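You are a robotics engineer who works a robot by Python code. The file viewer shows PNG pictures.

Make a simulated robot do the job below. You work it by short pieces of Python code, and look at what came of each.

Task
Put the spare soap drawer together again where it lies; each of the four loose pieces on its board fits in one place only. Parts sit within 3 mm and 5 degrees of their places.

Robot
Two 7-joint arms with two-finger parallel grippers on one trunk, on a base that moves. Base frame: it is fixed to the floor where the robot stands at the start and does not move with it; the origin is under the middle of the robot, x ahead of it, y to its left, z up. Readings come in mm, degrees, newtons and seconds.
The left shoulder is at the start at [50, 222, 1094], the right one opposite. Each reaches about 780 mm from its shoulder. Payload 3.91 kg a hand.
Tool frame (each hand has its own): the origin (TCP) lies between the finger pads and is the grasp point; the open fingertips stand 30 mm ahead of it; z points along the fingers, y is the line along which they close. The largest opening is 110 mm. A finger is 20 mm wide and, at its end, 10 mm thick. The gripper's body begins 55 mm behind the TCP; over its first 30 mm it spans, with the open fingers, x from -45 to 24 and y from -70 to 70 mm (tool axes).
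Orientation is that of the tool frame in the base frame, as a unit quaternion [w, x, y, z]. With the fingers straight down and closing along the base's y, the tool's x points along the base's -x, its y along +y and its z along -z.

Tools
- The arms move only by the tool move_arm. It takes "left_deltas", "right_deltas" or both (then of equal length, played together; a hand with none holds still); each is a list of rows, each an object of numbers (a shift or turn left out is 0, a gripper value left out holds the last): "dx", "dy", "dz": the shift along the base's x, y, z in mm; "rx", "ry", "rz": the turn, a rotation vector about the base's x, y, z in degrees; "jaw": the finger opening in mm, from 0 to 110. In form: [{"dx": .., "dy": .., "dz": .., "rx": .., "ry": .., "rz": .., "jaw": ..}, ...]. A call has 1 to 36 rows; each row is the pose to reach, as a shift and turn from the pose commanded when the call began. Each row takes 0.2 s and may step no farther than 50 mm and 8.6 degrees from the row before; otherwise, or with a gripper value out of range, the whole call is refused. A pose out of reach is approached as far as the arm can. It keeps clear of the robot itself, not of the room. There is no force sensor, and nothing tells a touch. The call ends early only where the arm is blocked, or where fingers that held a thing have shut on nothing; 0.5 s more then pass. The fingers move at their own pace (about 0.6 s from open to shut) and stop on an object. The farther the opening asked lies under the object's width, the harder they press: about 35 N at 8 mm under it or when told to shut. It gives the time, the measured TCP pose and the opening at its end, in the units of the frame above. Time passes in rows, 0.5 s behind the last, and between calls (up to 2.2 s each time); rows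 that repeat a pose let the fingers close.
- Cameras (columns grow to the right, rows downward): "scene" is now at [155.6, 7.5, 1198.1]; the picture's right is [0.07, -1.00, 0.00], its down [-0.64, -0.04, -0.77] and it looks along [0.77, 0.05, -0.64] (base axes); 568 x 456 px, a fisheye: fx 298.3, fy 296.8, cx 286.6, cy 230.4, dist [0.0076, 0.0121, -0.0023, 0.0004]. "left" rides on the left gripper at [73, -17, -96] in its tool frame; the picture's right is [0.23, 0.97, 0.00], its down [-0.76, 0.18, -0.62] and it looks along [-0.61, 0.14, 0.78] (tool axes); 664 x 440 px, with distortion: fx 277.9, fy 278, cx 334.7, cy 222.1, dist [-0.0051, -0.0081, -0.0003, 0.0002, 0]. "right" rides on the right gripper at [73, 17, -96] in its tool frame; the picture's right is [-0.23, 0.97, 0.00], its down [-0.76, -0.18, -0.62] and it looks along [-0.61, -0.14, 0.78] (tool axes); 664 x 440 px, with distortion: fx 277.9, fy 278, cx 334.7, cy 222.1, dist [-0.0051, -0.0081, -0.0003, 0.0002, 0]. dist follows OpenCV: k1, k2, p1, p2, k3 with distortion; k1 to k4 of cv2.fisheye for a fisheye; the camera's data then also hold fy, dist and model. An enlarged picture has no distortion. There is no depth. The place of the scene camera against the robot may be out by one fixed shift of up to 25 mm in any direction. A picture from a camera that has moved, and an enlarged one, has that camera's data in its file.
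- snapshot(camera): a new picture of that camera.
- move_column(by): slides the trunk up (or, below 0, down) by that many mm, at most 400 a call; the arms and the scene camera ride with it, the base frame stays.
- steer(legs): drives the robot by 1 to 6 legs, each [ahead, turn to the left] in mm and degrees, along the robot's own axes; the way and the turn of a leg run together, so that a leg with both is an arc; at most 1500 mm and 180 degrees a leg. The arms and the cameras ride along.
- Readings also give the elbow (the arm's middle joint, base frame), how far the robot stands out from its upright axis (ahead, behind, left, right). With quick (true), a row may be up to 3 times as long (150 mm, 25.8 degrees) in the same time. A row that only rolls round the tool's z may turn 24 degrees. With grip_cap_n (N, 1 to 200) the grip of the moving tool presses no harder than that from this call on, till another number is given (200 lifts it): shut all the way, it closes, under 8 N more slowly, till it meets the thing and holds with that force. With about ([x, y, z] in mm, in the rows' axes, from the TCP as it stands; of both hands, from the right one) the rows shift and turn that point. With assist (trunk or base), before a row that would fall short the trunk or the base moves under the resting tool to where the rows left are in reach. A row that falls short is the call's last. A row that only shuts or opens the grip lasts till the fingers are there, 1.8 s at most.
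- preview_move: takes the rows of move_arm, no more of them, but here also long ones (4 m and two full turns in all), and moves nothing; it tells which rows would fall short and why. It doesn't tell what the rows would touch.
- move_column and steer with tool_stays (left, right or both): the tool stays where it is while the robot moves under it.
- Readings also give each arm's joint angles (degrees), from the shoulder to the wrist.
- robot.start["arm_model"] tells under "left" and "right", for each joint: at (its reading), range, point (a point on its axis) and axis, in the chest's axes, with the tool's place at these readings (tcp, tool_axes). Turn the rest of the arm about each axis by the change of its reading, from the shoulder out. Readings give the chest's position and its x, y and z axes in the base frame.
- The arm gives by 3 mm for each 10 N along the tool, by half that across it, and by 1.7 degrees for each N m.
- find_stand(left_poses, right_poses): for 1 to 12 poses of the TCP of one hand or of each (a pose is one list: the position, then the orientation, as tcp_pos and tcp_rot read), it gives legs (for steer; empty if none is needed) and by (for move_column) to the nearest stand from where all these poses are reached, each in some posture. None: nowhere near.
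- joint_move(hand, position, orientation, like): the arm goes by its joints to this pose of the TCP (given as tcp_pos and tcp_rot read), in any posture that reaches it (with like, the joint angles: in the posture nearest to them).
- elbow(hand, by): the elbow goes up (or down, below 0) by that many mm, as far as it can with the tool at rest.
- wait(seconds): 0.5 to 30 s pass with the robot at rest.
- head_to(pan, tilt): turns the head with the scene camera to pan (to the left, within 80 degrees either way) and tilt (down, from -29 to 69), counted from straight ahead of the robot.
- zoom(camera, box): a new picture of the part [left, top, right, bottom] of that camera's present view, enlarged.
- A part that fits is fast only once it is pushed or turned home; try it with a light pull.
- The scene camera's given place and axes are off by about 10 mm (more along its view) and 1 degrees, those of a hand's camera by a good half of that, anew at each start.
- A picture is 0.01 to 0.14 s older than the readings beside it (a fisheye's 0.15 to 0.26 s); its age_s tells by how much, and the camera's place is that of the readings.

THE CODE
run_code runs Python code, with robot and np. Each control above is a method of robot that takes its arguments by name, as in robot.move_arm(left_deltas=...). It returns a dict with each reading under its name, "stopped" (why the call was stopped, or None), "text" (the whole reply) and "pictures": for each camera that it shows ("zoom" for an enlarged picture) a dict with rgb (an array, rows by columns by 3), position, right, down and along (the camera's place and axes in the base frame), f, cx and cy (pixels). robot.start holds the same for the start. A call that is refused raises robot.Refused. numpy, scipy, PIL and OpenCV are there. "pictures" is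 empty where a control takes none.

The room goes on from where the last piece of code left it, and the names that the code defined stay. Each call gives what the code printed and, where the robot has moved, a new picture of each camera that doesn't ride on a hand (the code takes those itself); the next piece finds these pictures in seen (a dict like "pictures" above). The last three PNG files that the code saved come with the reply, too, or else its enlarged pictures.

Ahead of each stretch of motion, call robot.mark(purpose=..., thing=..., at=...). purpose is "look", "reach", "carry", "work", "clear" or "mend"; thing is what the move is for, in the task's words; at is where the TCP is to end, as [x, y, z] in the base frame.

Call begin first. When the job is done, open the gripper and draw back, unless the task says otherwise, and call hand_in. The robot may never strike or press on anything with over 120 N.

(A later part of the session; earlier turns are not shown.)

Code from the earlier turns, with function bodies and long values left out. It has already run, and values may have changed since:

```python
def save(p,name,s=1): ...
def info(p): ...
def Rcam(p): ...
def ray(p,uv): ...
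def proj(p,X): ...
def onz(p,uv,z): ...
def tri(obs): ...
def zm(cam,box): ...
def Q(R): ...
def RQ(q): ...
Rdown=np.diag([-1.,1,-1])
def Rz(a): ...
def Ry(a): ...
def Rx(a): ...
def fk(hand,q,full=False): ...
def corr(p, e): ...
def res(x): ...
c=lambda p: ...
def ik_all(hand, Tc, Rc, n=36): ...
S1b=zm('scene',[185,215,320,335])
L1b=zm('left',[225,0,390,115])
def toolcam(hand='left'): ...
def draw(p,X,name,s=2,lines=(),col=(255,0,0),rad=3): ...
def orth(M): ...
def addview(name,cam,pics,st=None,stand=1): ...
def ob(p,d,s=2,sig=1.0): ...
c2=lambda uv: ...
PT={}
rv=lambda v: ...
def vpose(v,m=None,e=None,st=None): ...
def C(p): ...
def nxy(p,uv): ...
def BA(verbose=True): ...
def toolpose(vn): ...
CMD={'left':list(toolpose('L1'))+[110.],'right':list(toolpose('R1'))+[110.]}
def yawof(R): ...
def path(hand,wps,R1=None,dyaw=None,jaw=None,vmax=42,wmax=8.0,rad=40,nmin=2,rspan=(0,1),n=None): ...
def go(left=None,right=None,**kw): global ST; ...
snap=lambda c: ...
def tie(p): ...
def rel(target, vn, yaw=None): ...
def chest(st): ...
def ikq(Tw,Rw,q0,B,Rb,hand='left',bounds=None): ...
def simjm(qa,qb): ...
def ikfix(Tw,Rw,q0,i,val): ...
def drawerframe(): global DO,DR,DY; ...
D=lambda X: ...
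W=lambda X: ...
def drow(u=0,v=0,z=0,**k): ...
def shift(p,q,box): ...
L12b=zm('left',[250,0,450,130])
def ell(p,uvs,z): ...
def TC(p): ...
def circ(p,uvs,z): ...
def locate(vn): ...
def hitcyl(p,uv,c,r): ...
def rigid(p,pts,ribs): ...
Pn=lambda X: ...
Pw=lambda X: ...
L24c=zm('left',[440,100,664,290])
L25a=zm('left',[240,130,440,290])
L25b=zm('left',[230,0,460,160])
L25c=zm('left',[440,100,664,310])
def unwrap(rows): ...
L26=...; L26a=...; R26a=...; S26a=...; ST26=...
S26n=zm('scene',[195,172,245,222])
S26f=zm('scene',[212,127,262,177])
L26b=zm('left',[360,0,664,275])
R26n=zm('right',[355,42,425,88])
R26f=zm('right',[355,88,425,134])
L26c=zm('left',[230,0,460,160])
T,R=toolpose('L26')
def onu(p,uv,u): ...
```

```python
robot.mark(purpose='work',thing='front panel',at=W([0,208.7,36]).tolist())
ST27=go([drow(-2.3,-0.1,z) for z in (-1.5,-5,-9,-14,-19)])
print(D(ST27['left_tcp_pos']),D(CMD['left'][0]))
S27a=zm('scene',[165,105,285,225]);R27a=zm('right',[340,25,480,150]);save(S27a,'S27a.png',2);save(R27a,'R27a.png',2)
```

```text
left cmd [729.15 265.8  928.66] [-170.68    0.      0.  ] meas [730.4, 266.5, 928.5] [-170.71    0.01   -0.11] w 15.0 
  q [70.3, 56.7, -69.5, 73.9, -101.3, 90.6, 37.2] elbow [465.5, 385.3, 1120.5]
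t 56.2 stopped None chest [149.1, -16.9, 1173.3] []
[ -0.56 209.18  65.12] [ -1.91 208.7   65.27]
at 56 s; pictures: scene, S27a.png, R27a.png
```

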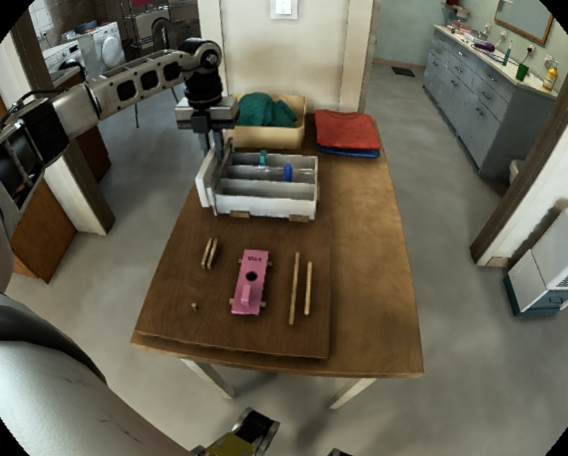

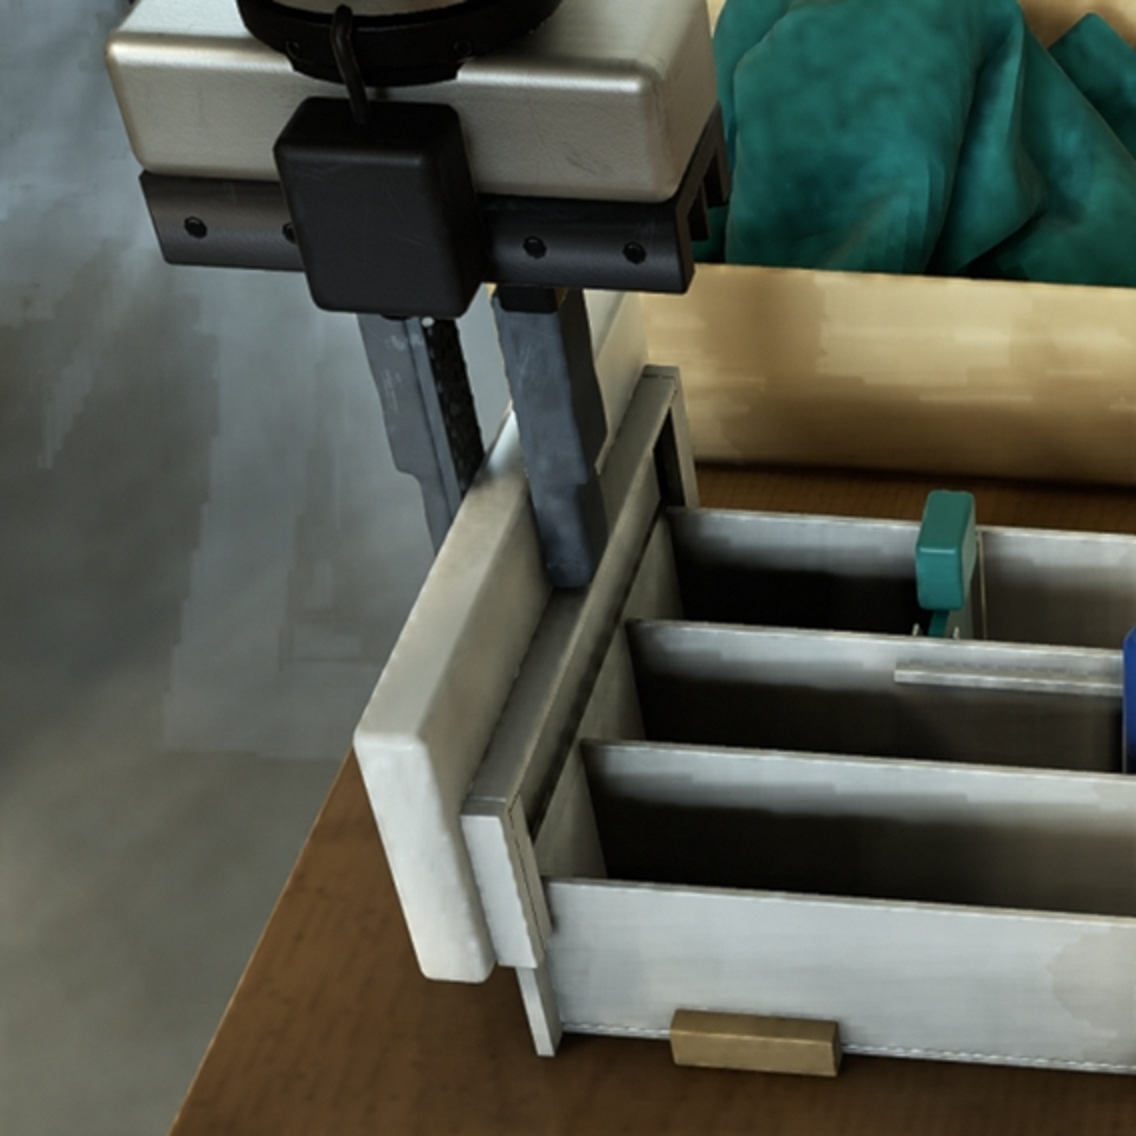

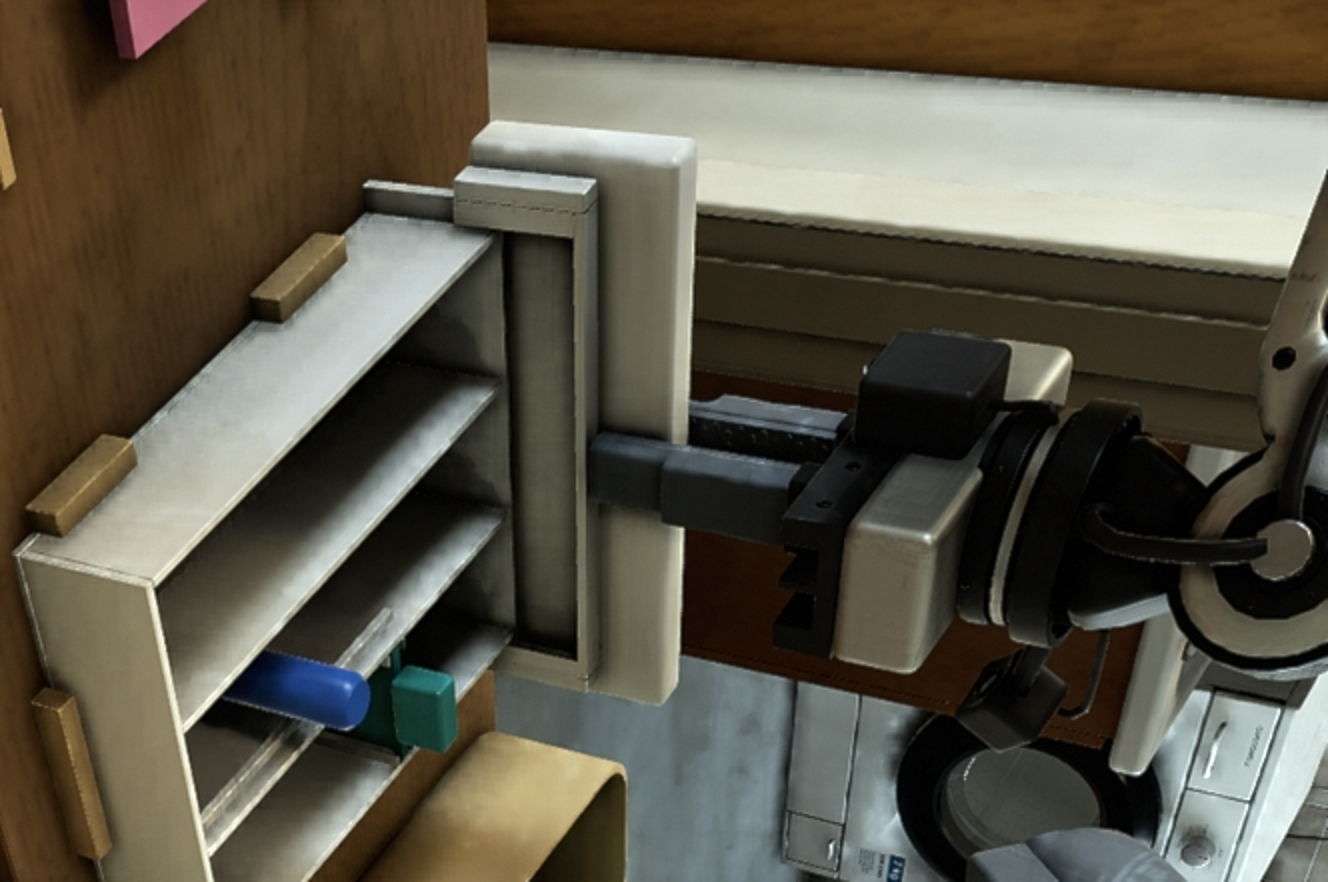

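```python
ST28=go([drow(0.4,0,z) for z in (-6,-16,-25,-31,-35,-39)])
print(D(ST28['left_tcp_pos']),D(CMD['left'][0]))
S28a=zm('scene',[165,105,285,225]);R28a=zm('right',[340,25,480,150]);L28b=zm('left',[360,0,664,275]);save(S28a,'S28a.png',2);save(R28a,'R28a.png',2);save(L28b,'L28b.png',2)
```

```text
left cmd [729.55 265.87 889.66] [-170.68    0.      0.  ] meas [730.4, 266.8, 900.0] [-170.71   -0.25    0.21] w 15.0 
  q [67.3, 55.3, -70.1, 71.1, -101.9, 86.8, 35.9] elbow [467.0, 377.4, 1108.0]
t 57.7 stopped None chest [148.0, -17.1, 1174.4] []
[ -0.52 209.48  36.62] [ -1.51 208.7   26.27]
at 58 s; pictures: scene, S28a.png, R28a.png, L28b.png
```

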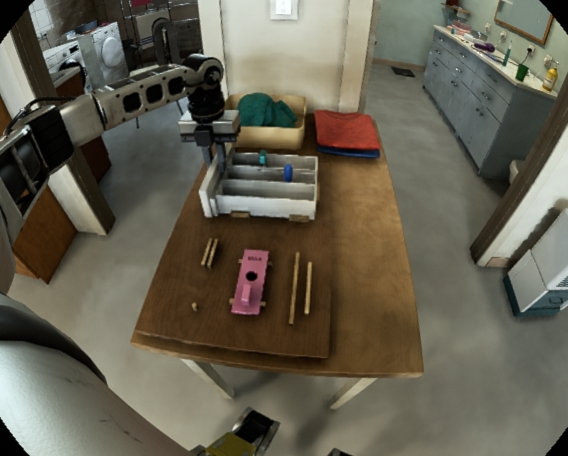

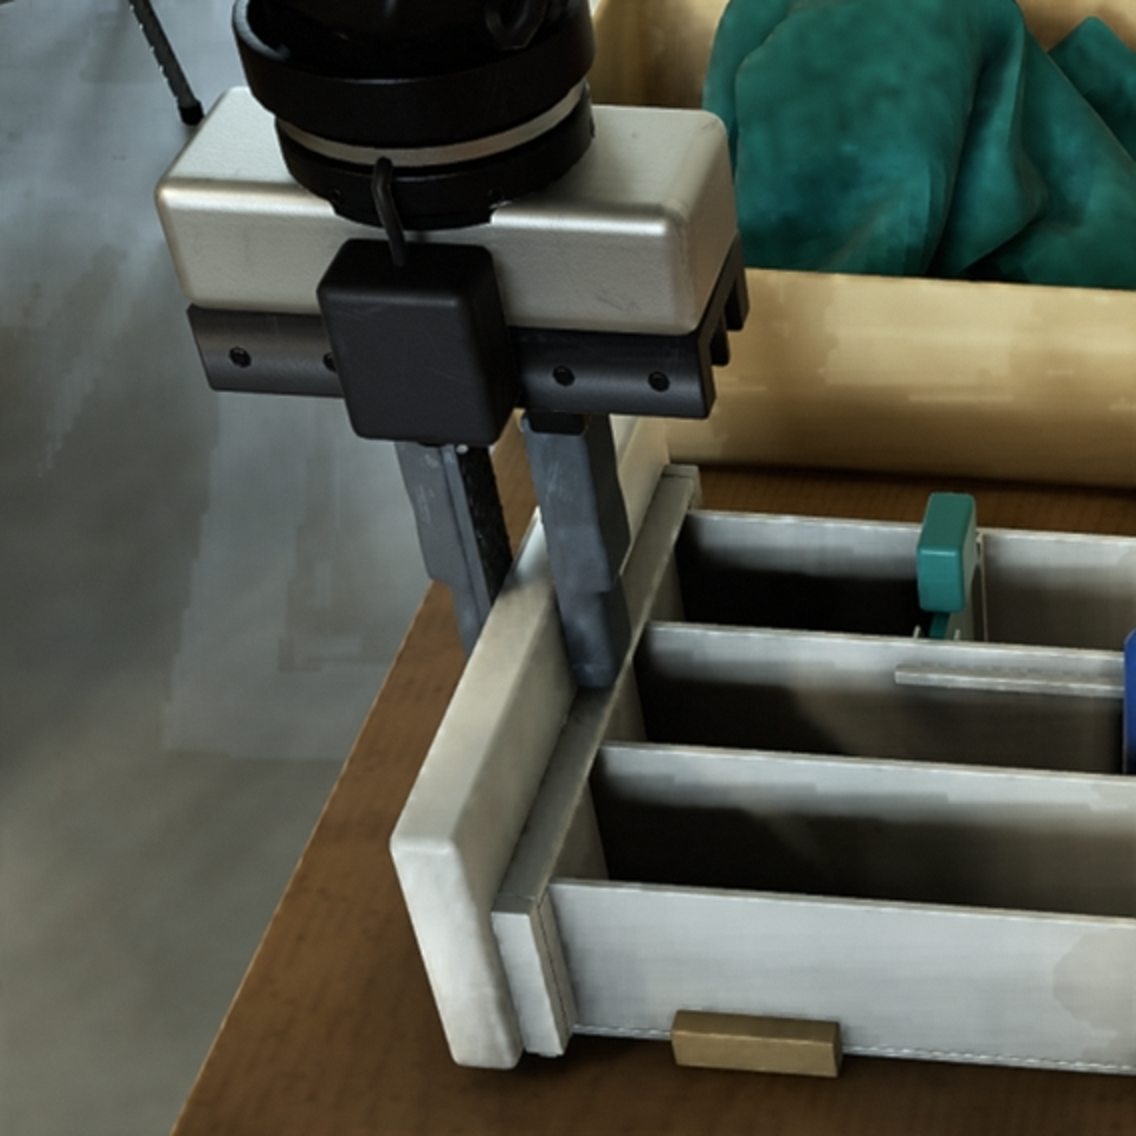

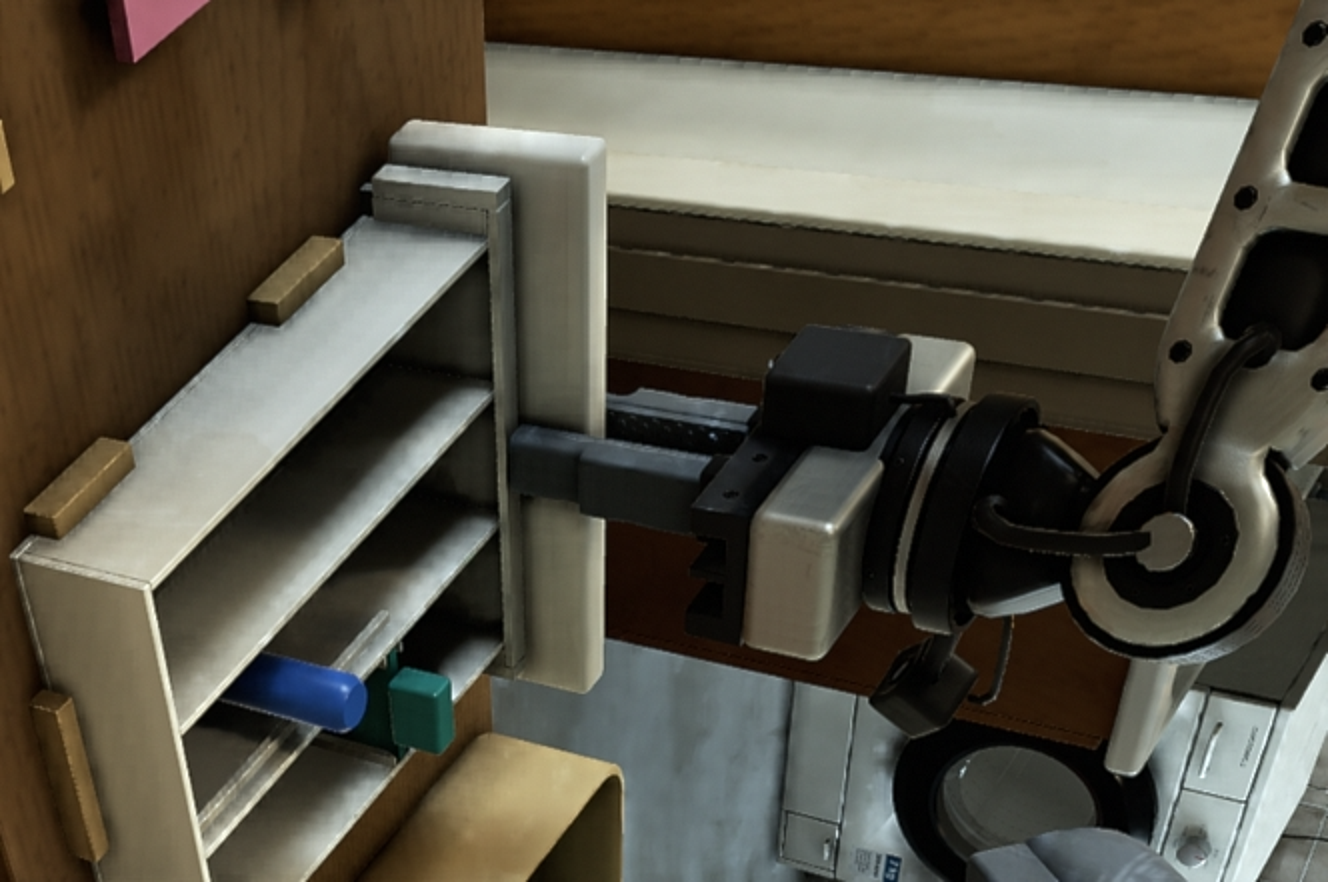

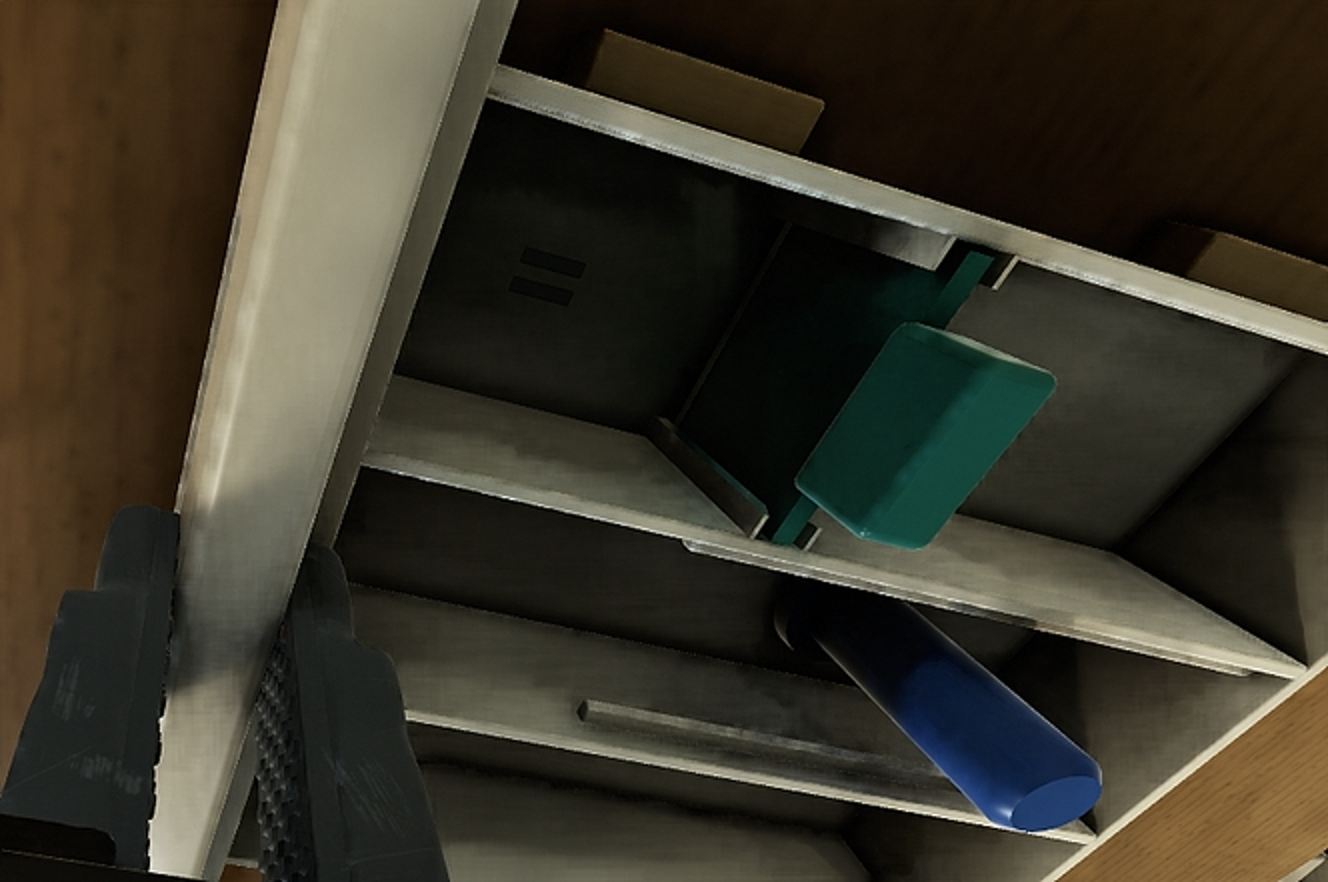

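```python
R28n=zm('right',[350,42,420,88])
ST29=go([dict(dz=9.),dict(dz=13.)])
print(D(ST29['left_tcp_pos']),D(CMD['left'][0]))
R29a=zm('right',[340,25,480,150]);L29b=zm('left',[360,0,664,275]);R29n=zm('right',[350,42,420,88])
print('drawer in hand cam',shift(L28b,L29b,(275,335,335,385)),shift(L28b,L29b,(330,245,395,295)),'block in hand cam',shift(L28b,L29b,(375,30,425,68)))
print('right: block',shift(R28a,R29a,(120,112,170,150)),'drawer',shift(R28a,R29a,(55,270,95,310)),'panel',shift(R28a,R29a,(225,75,265,115)))
save(R29n,'R29n.png',2)
```

```text
left cmd [729.55 265.87 902.66] [-170.68    0.      0.  ] meas [729.8, 265.9, 900.8] [-170.71    0.      0.  ] w 15.0 
  q [67.5, 55.9, -70.1, 72.5, -102.1, 87.3, 36.8] elbow [463.3, 379.4, 1110.0]
t 58.4 stopped None chest [149.8, -17.1, 1174.5] []
[ -1.25 208.69  37.42] [ -1.51 208.7   39.27]
drawer in hand cam (-0.17, -3.97, 0.97) (-0.66, -4.24, 0.95) block in hand cam (-1.63, -2.85, 0.95)
right: block (1.88, -1.97, 0.99) drawer (1.28, -1.18, 0.99) panel (4.32, -2.84, 0.96)
at 58 s; pictures: scene, R29n.png
```

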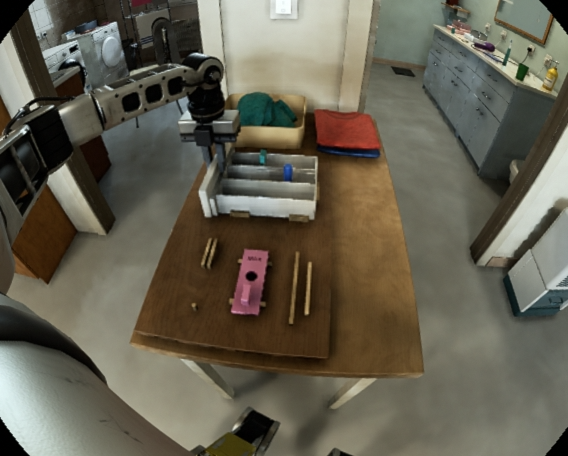

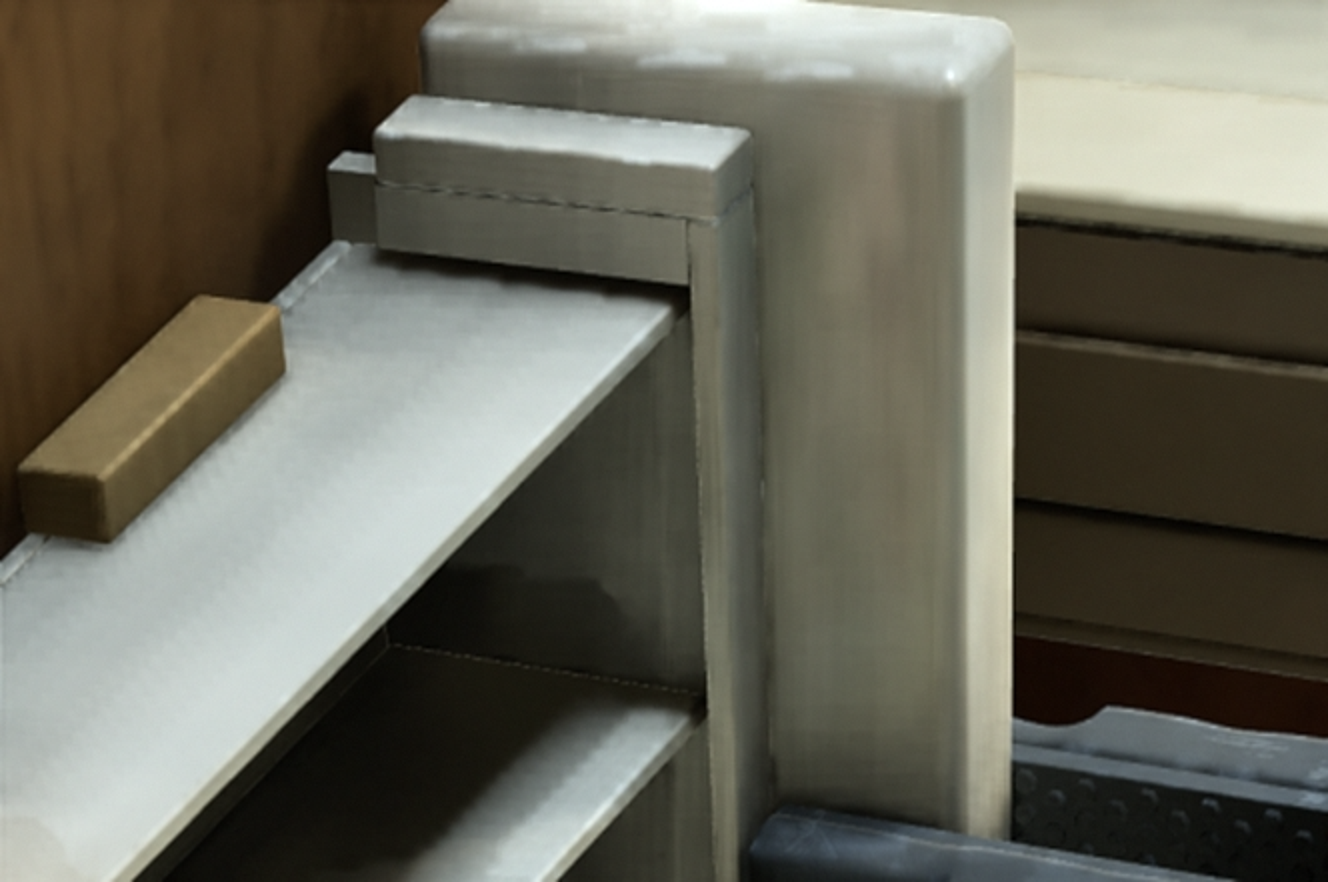

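```python
ST30=go([drow(0.8,0,z) for z in (-6,-12,-18)])
print(D(ST30['left_tcp_pos']),D(CMD['left'][0]))
R30a=zm('right',[340,25,480,150]);L30b=zm('left',[360,0,664,275]);R30n=zm('right',[350,42,420,88])
print('drawer in hand cam',shift(L28b,L30b,(275,335,335,385)),shift(L28b,L30b,(330,245,395,295)),'block in hand cam',shift(L28b,L30b,(375,30,425,68)))
print('right: block',shift(R28a,R30a,(120,112,170,150)),'drawer',shift(R28a,R30a,(55,270,95,310)),'panel',shift(R28a,R30a,(225,75,265,115)))
save(np.hstack([q['rgb'][20:,130:430] for q in (R28n,R29n,R30n)]),'x.png',1.8)
```

```text
left cmd [730.34 266.   884.66] [-170.68    0.      0.  ] meas [731.9, 264.8, 900.2] [-170.6    -0.12    0.1 ] w 15.0 
  q [67.2, 55.0, -70.1, 70.9, -102.2, 86.9, 36.1] elbow [469.5, 381.3, 1109.1]
t 59.1 stopped None chest [146.7, -17.3, 1174.8] []
[  0.64 207.26  36.82] [ -0.71 208.7   21.27]
drawer in hand cam (-2.18, 0.06, 0.97) (-0.5, 0.03, 0.97) block in hand cam (-1.23, 0.28, 0.95)
right: block (-0.85, 0.98, 0.99) drawer (-0.81, 1.02, 0.99) panel (-1.34, 1.28, 0.97)
at 59 s; pictures: scene, x.png
```

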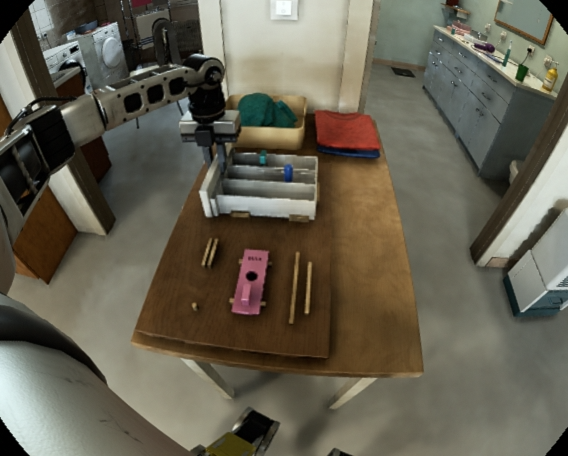

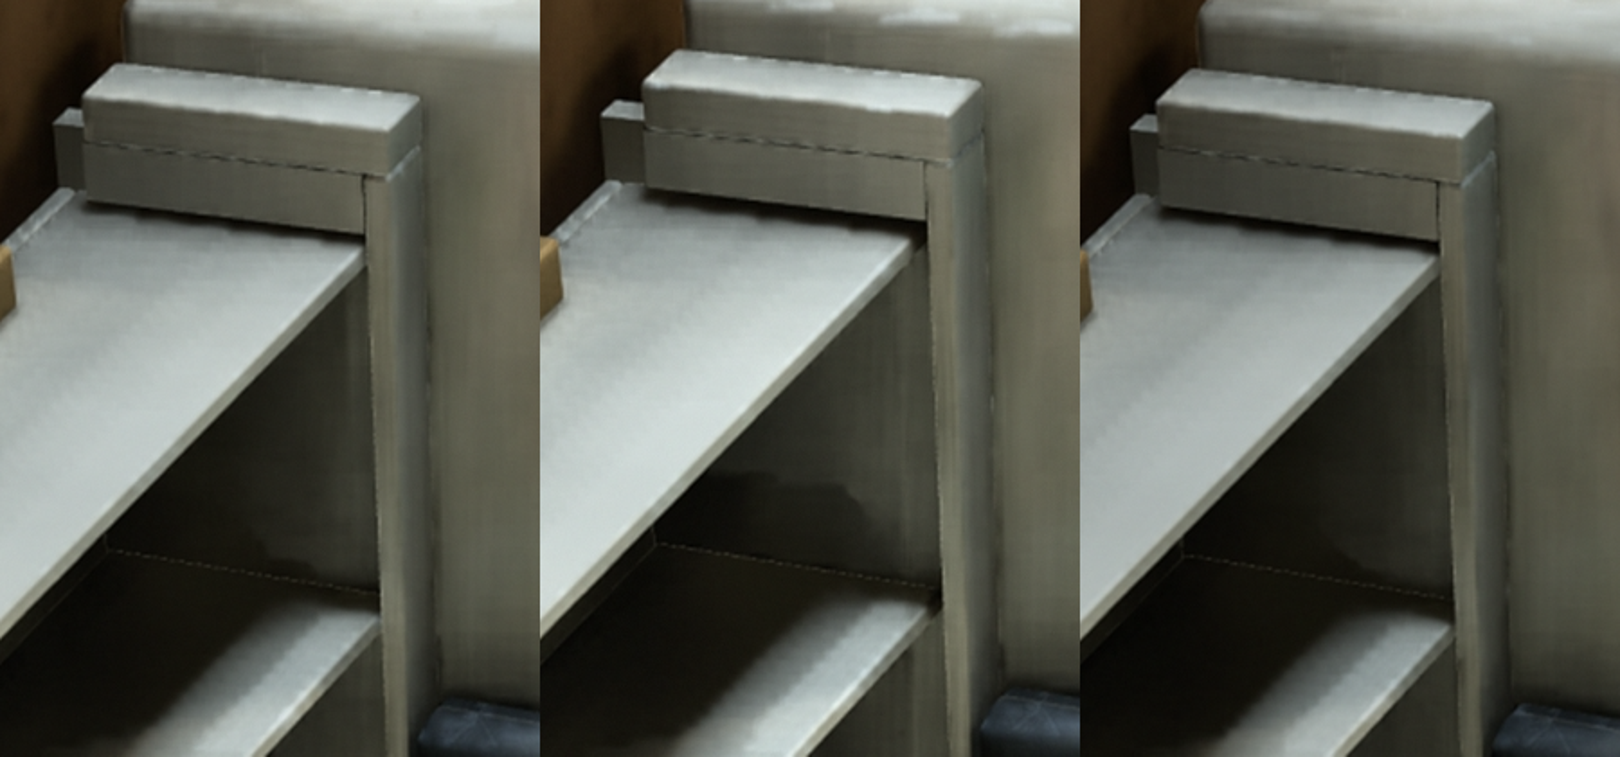

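```python
ST31=go([dict(dz=12.),dict(dz=17.8)])
R31a=zm('right',[340,25,480,150]);L31b=zm('left',[360,0,664,275]);R31n=zm('right',[350,42,420,88])
print('drawer in hand cam',shift(L30b,L31b,(275,335,335,385)),shift(L30b,L31b,(330,245,395,295)),'block in hand cam',shift(L30b,L31b,(375,30,425,68)))
print('right: block',shift(R30a,R31a,(120,112,170,150)),'drawer',shift(R30a,R31a,(55,270,95,310)),'panel',shift(R30a,R31a,(225,75,265,115)))
save(np.hstack([q['rgb'][20:,130:430] for q in (R30n,R31n)]),'x.png',1.8)
```

```text
left cmd [730.34 266.   902.46] [-170.68    0.      0.  ] meas [730.7, 265.4, 902.2] [-170.71   -0.11   -0.01] w 15.0 
  q [67.6, 55.6, -70.0, 72.3, -102.2, 87.4, 36.8] elbow [465.0, 381.2, 1111.3]
t 59.9 stopped None chest [149.4, -16.5, 1174.6] []
drawer in hand cam (-0.6, -4.07, 0.96) (-2.78, -4.04, 0.98) block in hand cam (-4.34, -1.88, 0.97)
right: block (1.58, -2.42, 0.97) drawer (1.55, -2.31, 0.98) panel (5.04, -2.67, 0.97)
at 60 s; pictures: scene, x.png
```

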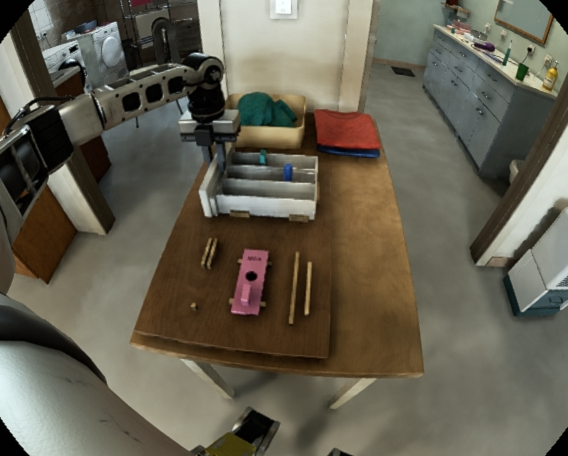

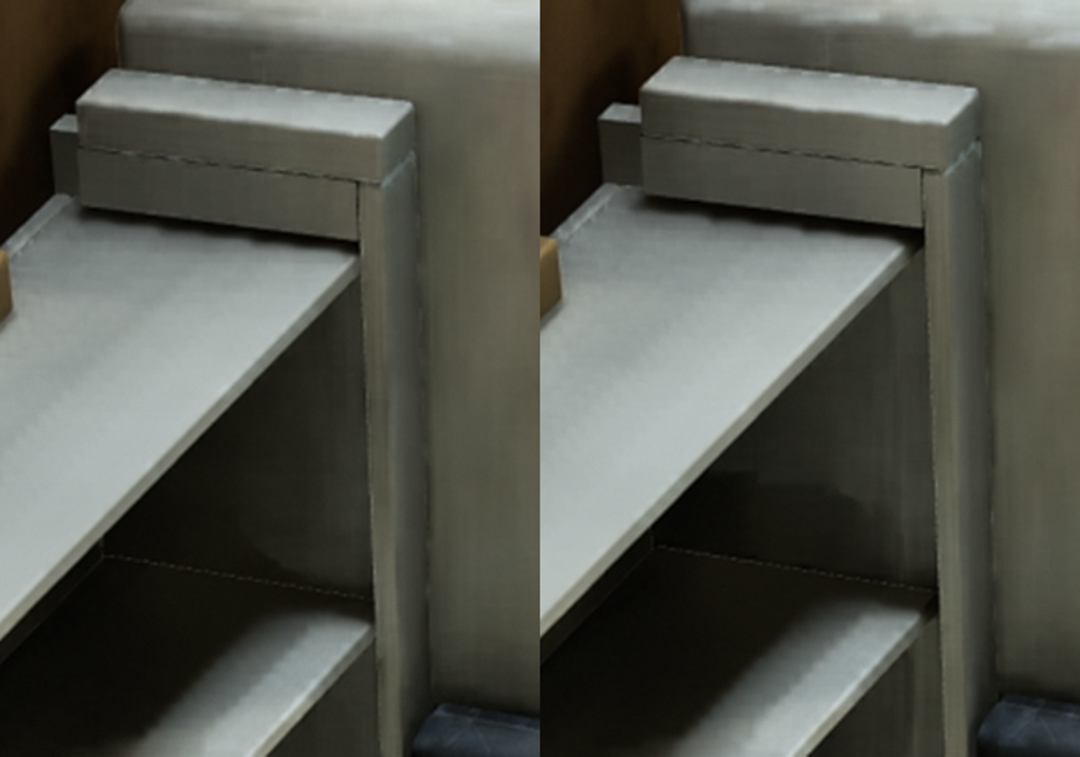

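```python
robot.mark(purpose='clear',thing='front panel',at=W([0,208.7,72]).tolist())
ST32=go([dict(dz=-4.),dict(dz=-6.5),dict(dz=-6.5,jaw=40.),dict(dz=6.),dict(dz=24.),dict(dz=34.)])
R32n=zm('right',[350,42,420,88]);save(np.hstack([q['rgb'][20:,130:430] for q in (R30n,R32n)]),'x.png',1.8)
S32b=zm('scene',[185,215,320,335]);print('pink moved?',shift(S1b,S32b,(240,160,370,310)),'rail',shift(S1b,S32b,(430,400,540,490)))
kv=PT['pFL']+PT['pFR']-PT['pNL']-PT['pNR'];KY=np.degrees(np.arctan2(kv[1],kv[0]));KO=PT['hole'].copy();KR=Rz(KY);Kn=lambda X:(np.array(X)-KO)@KR;Kw=lambda X:np.array(X)@KR.T+KO
print(KY,KO,{k:Kn(PT[k]).round(1).tolist() for k in ('pFL','pFR','pNL','pNR')})
x=tri([(C(L1b),c2((622,270))),(C(S1b),c2((539,686))),(C(L24c),c2((1127,428)))]);print('handle top',Kn(x[0]),x[1])
print('handle foot',Kn(onz(C(L24c),c2((1080,294)),KO[2])),Kn(onz(C(L24c),c2((943,440)),KO[2])))
x=tri([(C(S1b),c2((633,883))),(C(L24c),c2((1032,189))),(C(L25c),c2((1290,309)))]);print('plate bottom',Kn(x[0]),x[1])
```

```text
left cmd [730.34 266.   936.46] [-170.68    0.      0.  ] meas [731.5, 266.7, 937.2] [-170.71   -0.12    0.1 ] w 40.3 
  q [71.6, 56.9, -70.4, 73.8, -100.6, 91.1, 37.1] elbow [465.5, 381.8, 1124.2]
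t 61.8 stopped None chest [149.9, -17.2, 1174.1] []
pink moved? (2.16, -0.3, 0.99) rail (1.62, -0.67, 0.99)
9.36403835839238 [524.09 118.12 827.54] {'pFL': [55.1, 21.6, 0.0], 'pFR': [55.1, -21.5, -0.0], 'pNL': [-68.4, 21.8, -0.3], 'pNR': [-68.6, -21.7, -0.1]}
handle top [-41.91  -0.18  19.34] [0.1, 0.4, 0.5]
handle foot [-56.    -4.32   0.  ] [-26.59  -3.07   0.  ]
plate bottom [-68.38 -21.08  -5.8 ] [0.1, 0.1, 0.2]
at 62 s; pictures: scene, x.png
```

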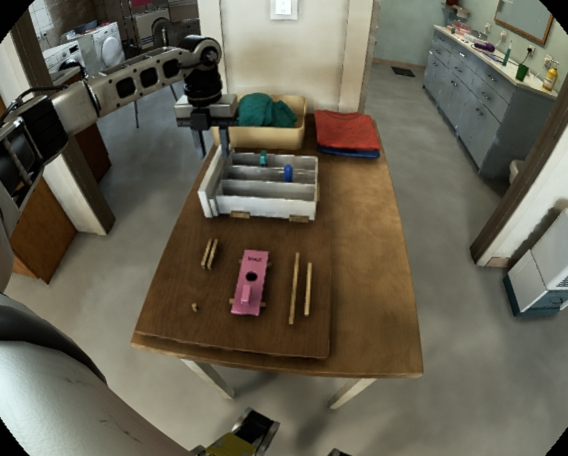

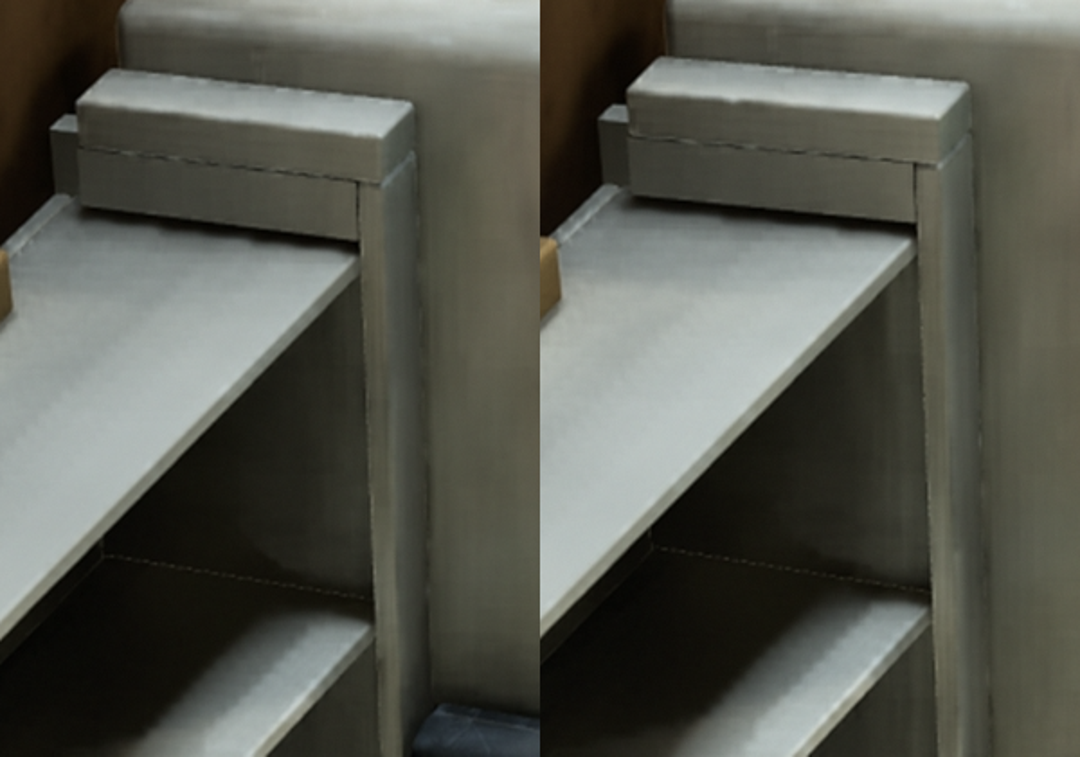

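```python
g=Kw([-41.7,0,34])
rows=path('left',[[640,205,945],[g[0]+8,g[1]+5,912],[g[0],g[1],892]],R1=Rz(KY+180)@Rdown,jaw=36,rad=40,vmax=44)
pv=robot.preview_move(left_deltas=rows+[dict(rows[-1],dz=rows[-1]['dz']-32)])['text'];print(len(rows),g,pv)
if 'every row' in pv:
    robot.mark(purpose='reach',thing='pink cover',at=g.tolist())
    ST33=go(rows)
    L33=snap('left');L33a=zm('left',[190,0,500,260]);S33b=zm('scene',[185,215,320,335]);save(L33,'L33.png',2);save(L33a,'L33a.png',2)
```

```text
9 [482.95 111.33 861.54] every row is in reach
left cmd [482.95 111.33 892.  ] [-170.64    0.      0.  ] meas [482.9, 111.4, 890.7] [-170.71    0.      0.  ] w 37.2 
  q [58.6, 59.7, -78.3, 134.1, -112.0, 89.4, 94.9] elbow [442.6, 396.7, 1092.6]
t 64.0 stopped None chest [150.4, -16.6, 1173.9] []
at 64 s; pictures: scene, L33.png, L33a.png
```

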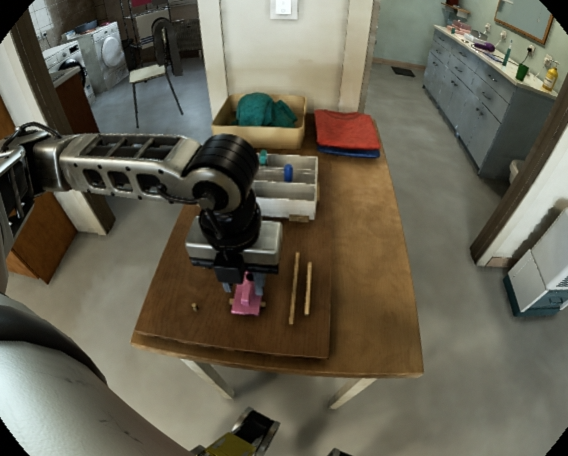

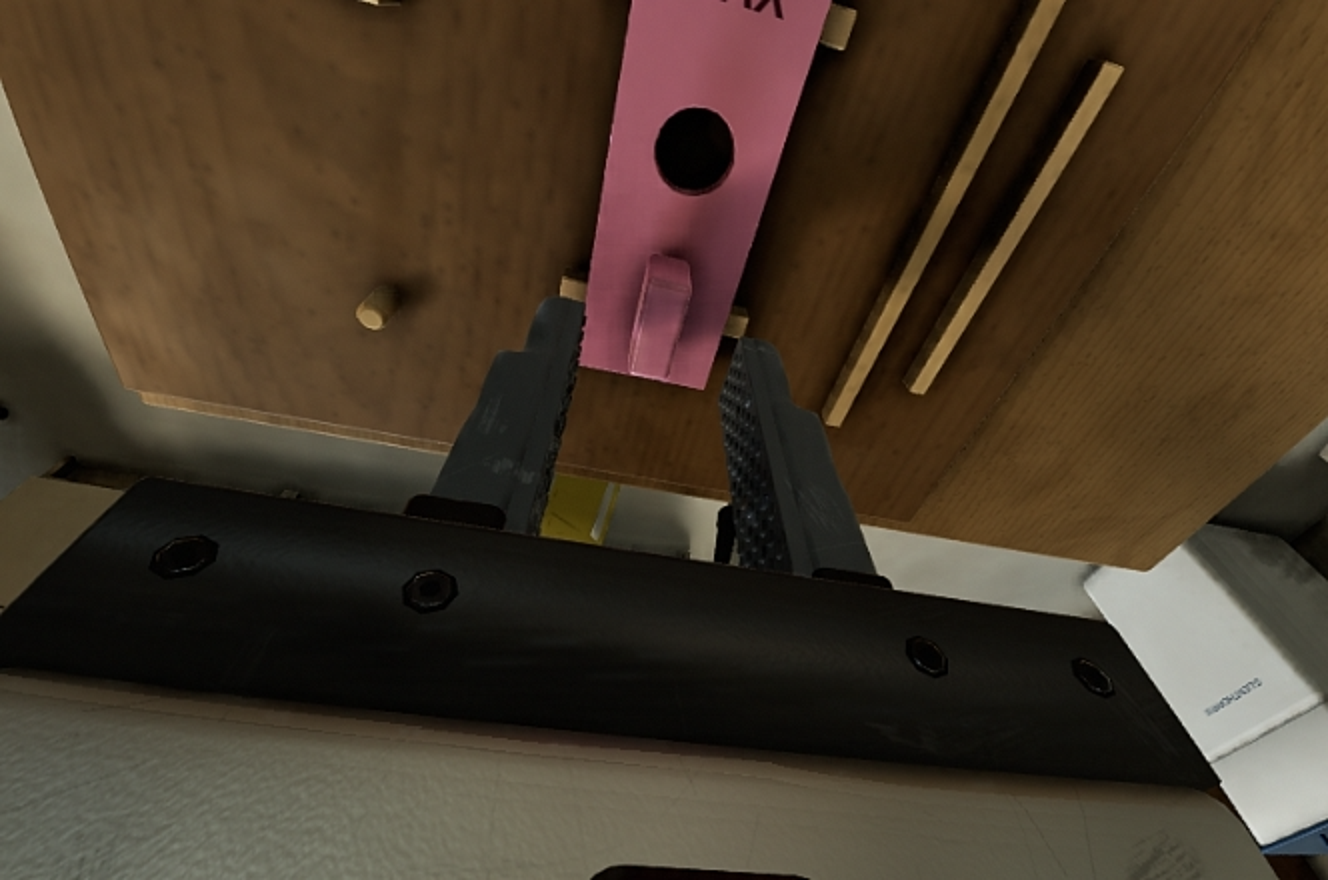

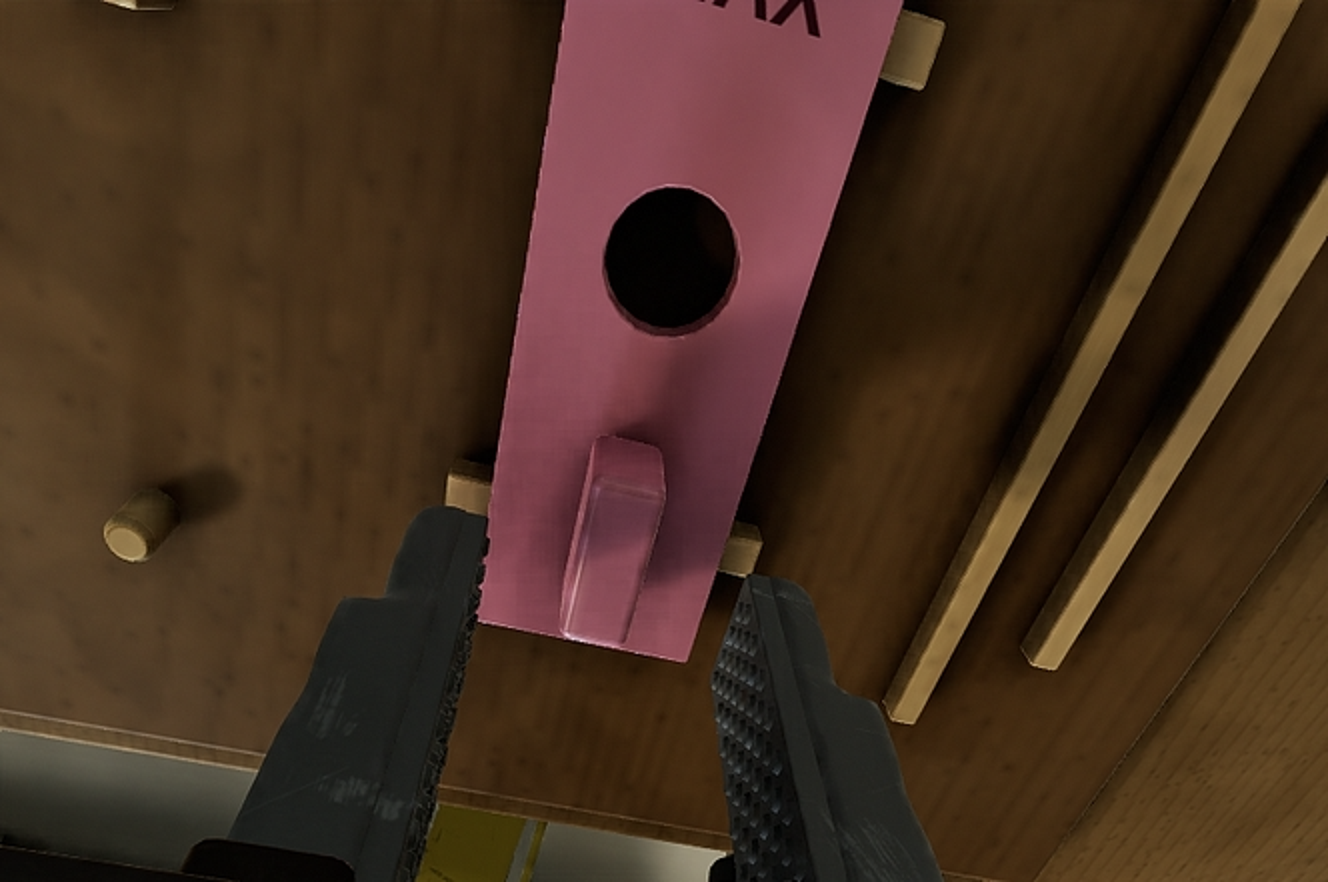

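```python
addview('L33','left',[L33,L33a],ST33)
ob(L33a,dict(hole=(672,261.5),pNR=(687,663),peg=(126,544),r1NL=(891,721),r1NR=(913,725),r2NL=(1033,666),r2NR=(1056,671)),2,1.2)
locate('L33');T,R=toolpose('L33');print(Kn(T),yawof(R))
print([Kn(onz(C(L33a),c2(uv),KO[2])) for uv in ((565,0),(489,510),(903,0),(688,660))])
d=g-T;print(d)
rows=path('left',[CMD['left'][0]+d],jaw=26,vmax=16)
rows.append(dict(rows[-1],jaw=0))
ST34=go(rows)
L34=snap('left');L34a=zm('left',[190,0,500,260]);save(L34a,'L34a.png',2)
```

```text
L33 e [ 0.47  0.05 -0.63  0.   -0.02  0.01] res {'hole': [-0.4, 2.3], 'pNR': [0.0, -0.0], 'peg': [-0.1, -1.5], 'r1NL': [-0.1, -0.5], 'r1NR': [0.9, -0.1], 'r2NL': [-0.4, -0.2], 'r2NR': [0.5, -0.2]}
[-41.35   0.43  62.11] [-170.69   -0.06    0.03]
[array([27.3 , 21.71,  0.  ]), array([-45.28,  21.45,   0.  ]), array([ 37.58, -21.43,   0.  ]), array([-67.75, -21.68,   0.  ])]
[ -0.28  -0.48 -28.11]
left cmd [482.67 110.85 863.89] [-170.64    0.      0.  ] meas [481.2, 112.5, 863.4] [-170.6    -0.01    0.11] w 11.0 
  q [55.2, 59.1, -80.5, 132.1, -116.8, 86.4, 94.4] elbow [439.2, 396.0, 1079.4]
t 65.3 stopped None chest [150.3, -16.6, 1173.9] []
at 65 s; pictures: scene, L34a.png
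```

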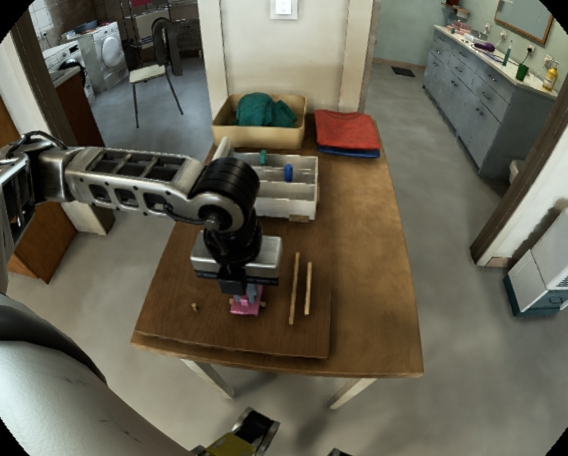

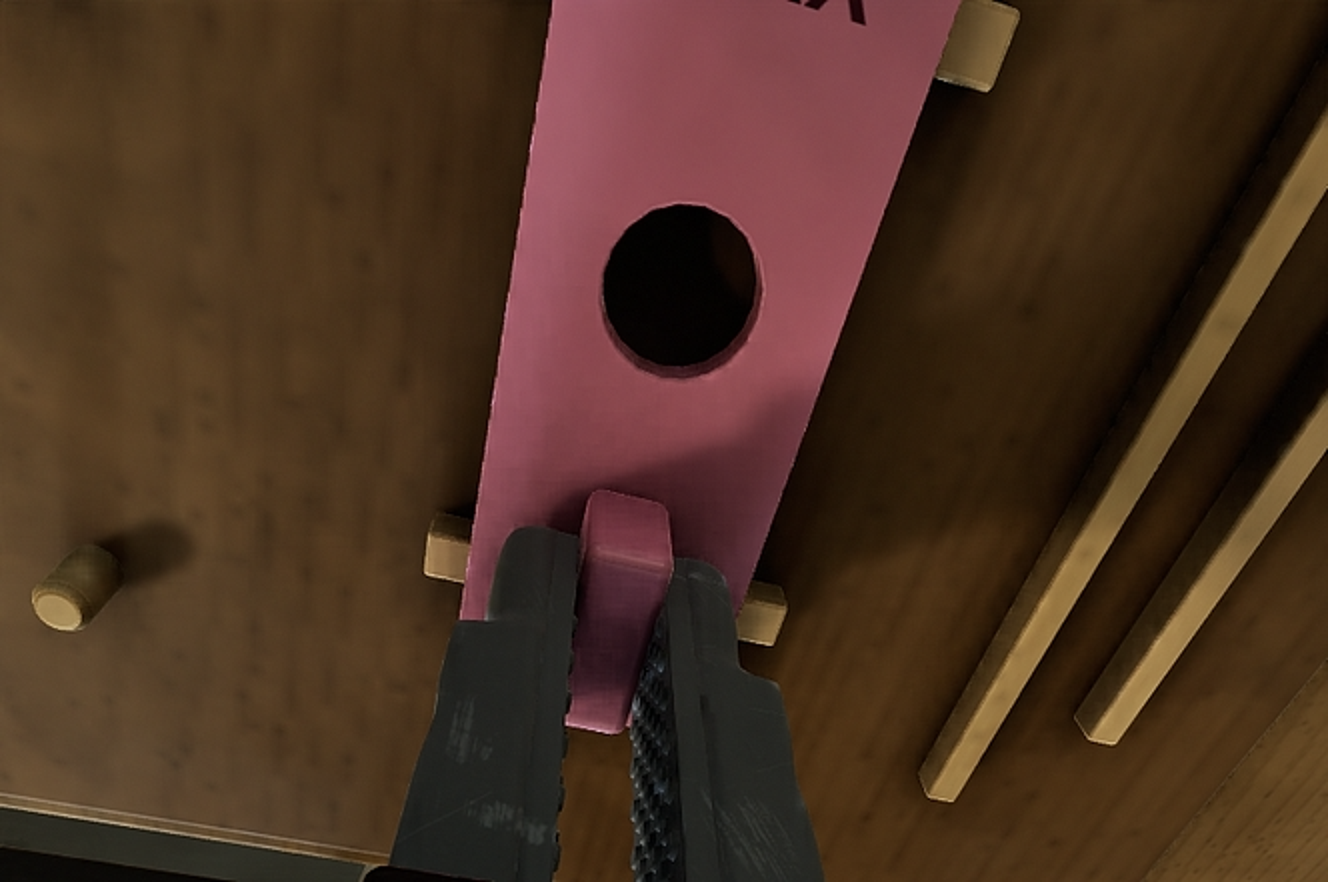

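```python
addview('L34','left',[L34,L34a],ST34)
ob(L34a,dict(peg=(56,611),r1NL=(928,799),r1NR=(953,803),r2NL=(1089,740),r2NR=(1115,746)),2,1.2)
locate('L34');T,R=toolpose('L34');hz=T[2]-KO[2];print(Kn(T),yawof(R))
hp=[(600,296),(613,244),(645,213),(688,202),(729,216),(758,256),(764,297),(745,345),(708,374),(665,378),(624,355)]
hc,hr=circ(TC(L34a),hp,hz);print(hc,hr,hz)
print([onz(TC(L34a),c2(uv),hz) for uv in ((551,0),(461,610),(962,0),(738,615))])
RT=Rz(DY+90)@Rdown
tgt=W([0,56.45,29.5+6+hz])-RT@np.r_[hc,0];P0=CMD['left'][0]
rows=path('left',[P0+[0,0,45],[590,130,955],np.r_[tgt[:2],957],tgt],dyaw=DY+90-(KY+180),R1=RT,rad=35,wmax=8.5,rspan=(0.05,0.93))
pv=robot.preview_move(left_deltas=rows+[dict(rows[-1],dz=rows[-1]['dz']-45)])['text'];print(len(rows),tgt,pv)
print(D(np.array([[r_['dx'],r_['dy'],r_['dz']-41] for r_ in rows])+P0))
if 'every row' in pv:
    robot.mark(purpose='carry',thing='pink cover',at=(tgt-[0,0,35.5]).tolist())
    ST35=go(rows)
    L35=snap('left');L35a=zm('left',[190,0,500,260]);S35a=zm('scene',[230,125,330,225]);R35a=zm('right',[320,70,430,160]);save(L35,'L35.png',2);save(L35a,'L35a.png',2);save(S35a,'S35a.png',2)
```

```text
L34 e [ 0.47 -0.2  -0.03 -0.01 -0.01  0.  ] res {'peg': [0.0, -0.3], 'r1NL': [-0.3, -0.3], 'r1NR': [0.5, 0.2], 'r2NL': [-0.4, 0.3], 'r2NR': [0.5, -0.0]}
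[-42.8    0.94  34.82] [-170.66    0.03    0.1 ]
[43.4   0.07] 10.448613714777293 34.82212625426007
[array([ 68.45, -21.57,  34.82]), array([ -8.86, -21.77,  34.82]), array([78.83, 21.79, 34.82]), array([ 0.33, 21.28, 34.82])]
15 [748.73 158.71 933.7 ] every row is in reach
[[-270.24   95.72  -34.07]
 [-270.03   95.72  -14.8 ]
 [-257.43   95.9     6.83]
 [-235.12   96.21   19.36]
 [-211.45   96.53   29.37]
 [-187.74   96.86   39.29]
 [-163.17   97.22   46.74]
 [-137.78   97.61   50.53]
 [-112.1    98.03   51.23]
 [ -86.41   98.44   51.55]
 [ -60.72   98.86   51.87]
 [ -35.02   99.28   52.18]
 [  -9.52   99.69   49.82]
 [   0.07   99.85   35.75]
 [   0.07   99.85   29.32]]
left cmd [748.73 158.71 933.7 ] [99.32  0.    0.  ] meas [749.6, 159.4, 931.1] [99.66 -0.16 -0.01] w 11.0 
  q [76.5, 42.1, -76.5, 68.5, -101.0, 90.5, -42.6] elbow [512.0, 320.2, 1123.9]
t 68.7 stopped None chest [150.5, -16.6, 1174.2] []
at 69 s; pictures: scene, L35.png, L35a.png, S35a.png
```

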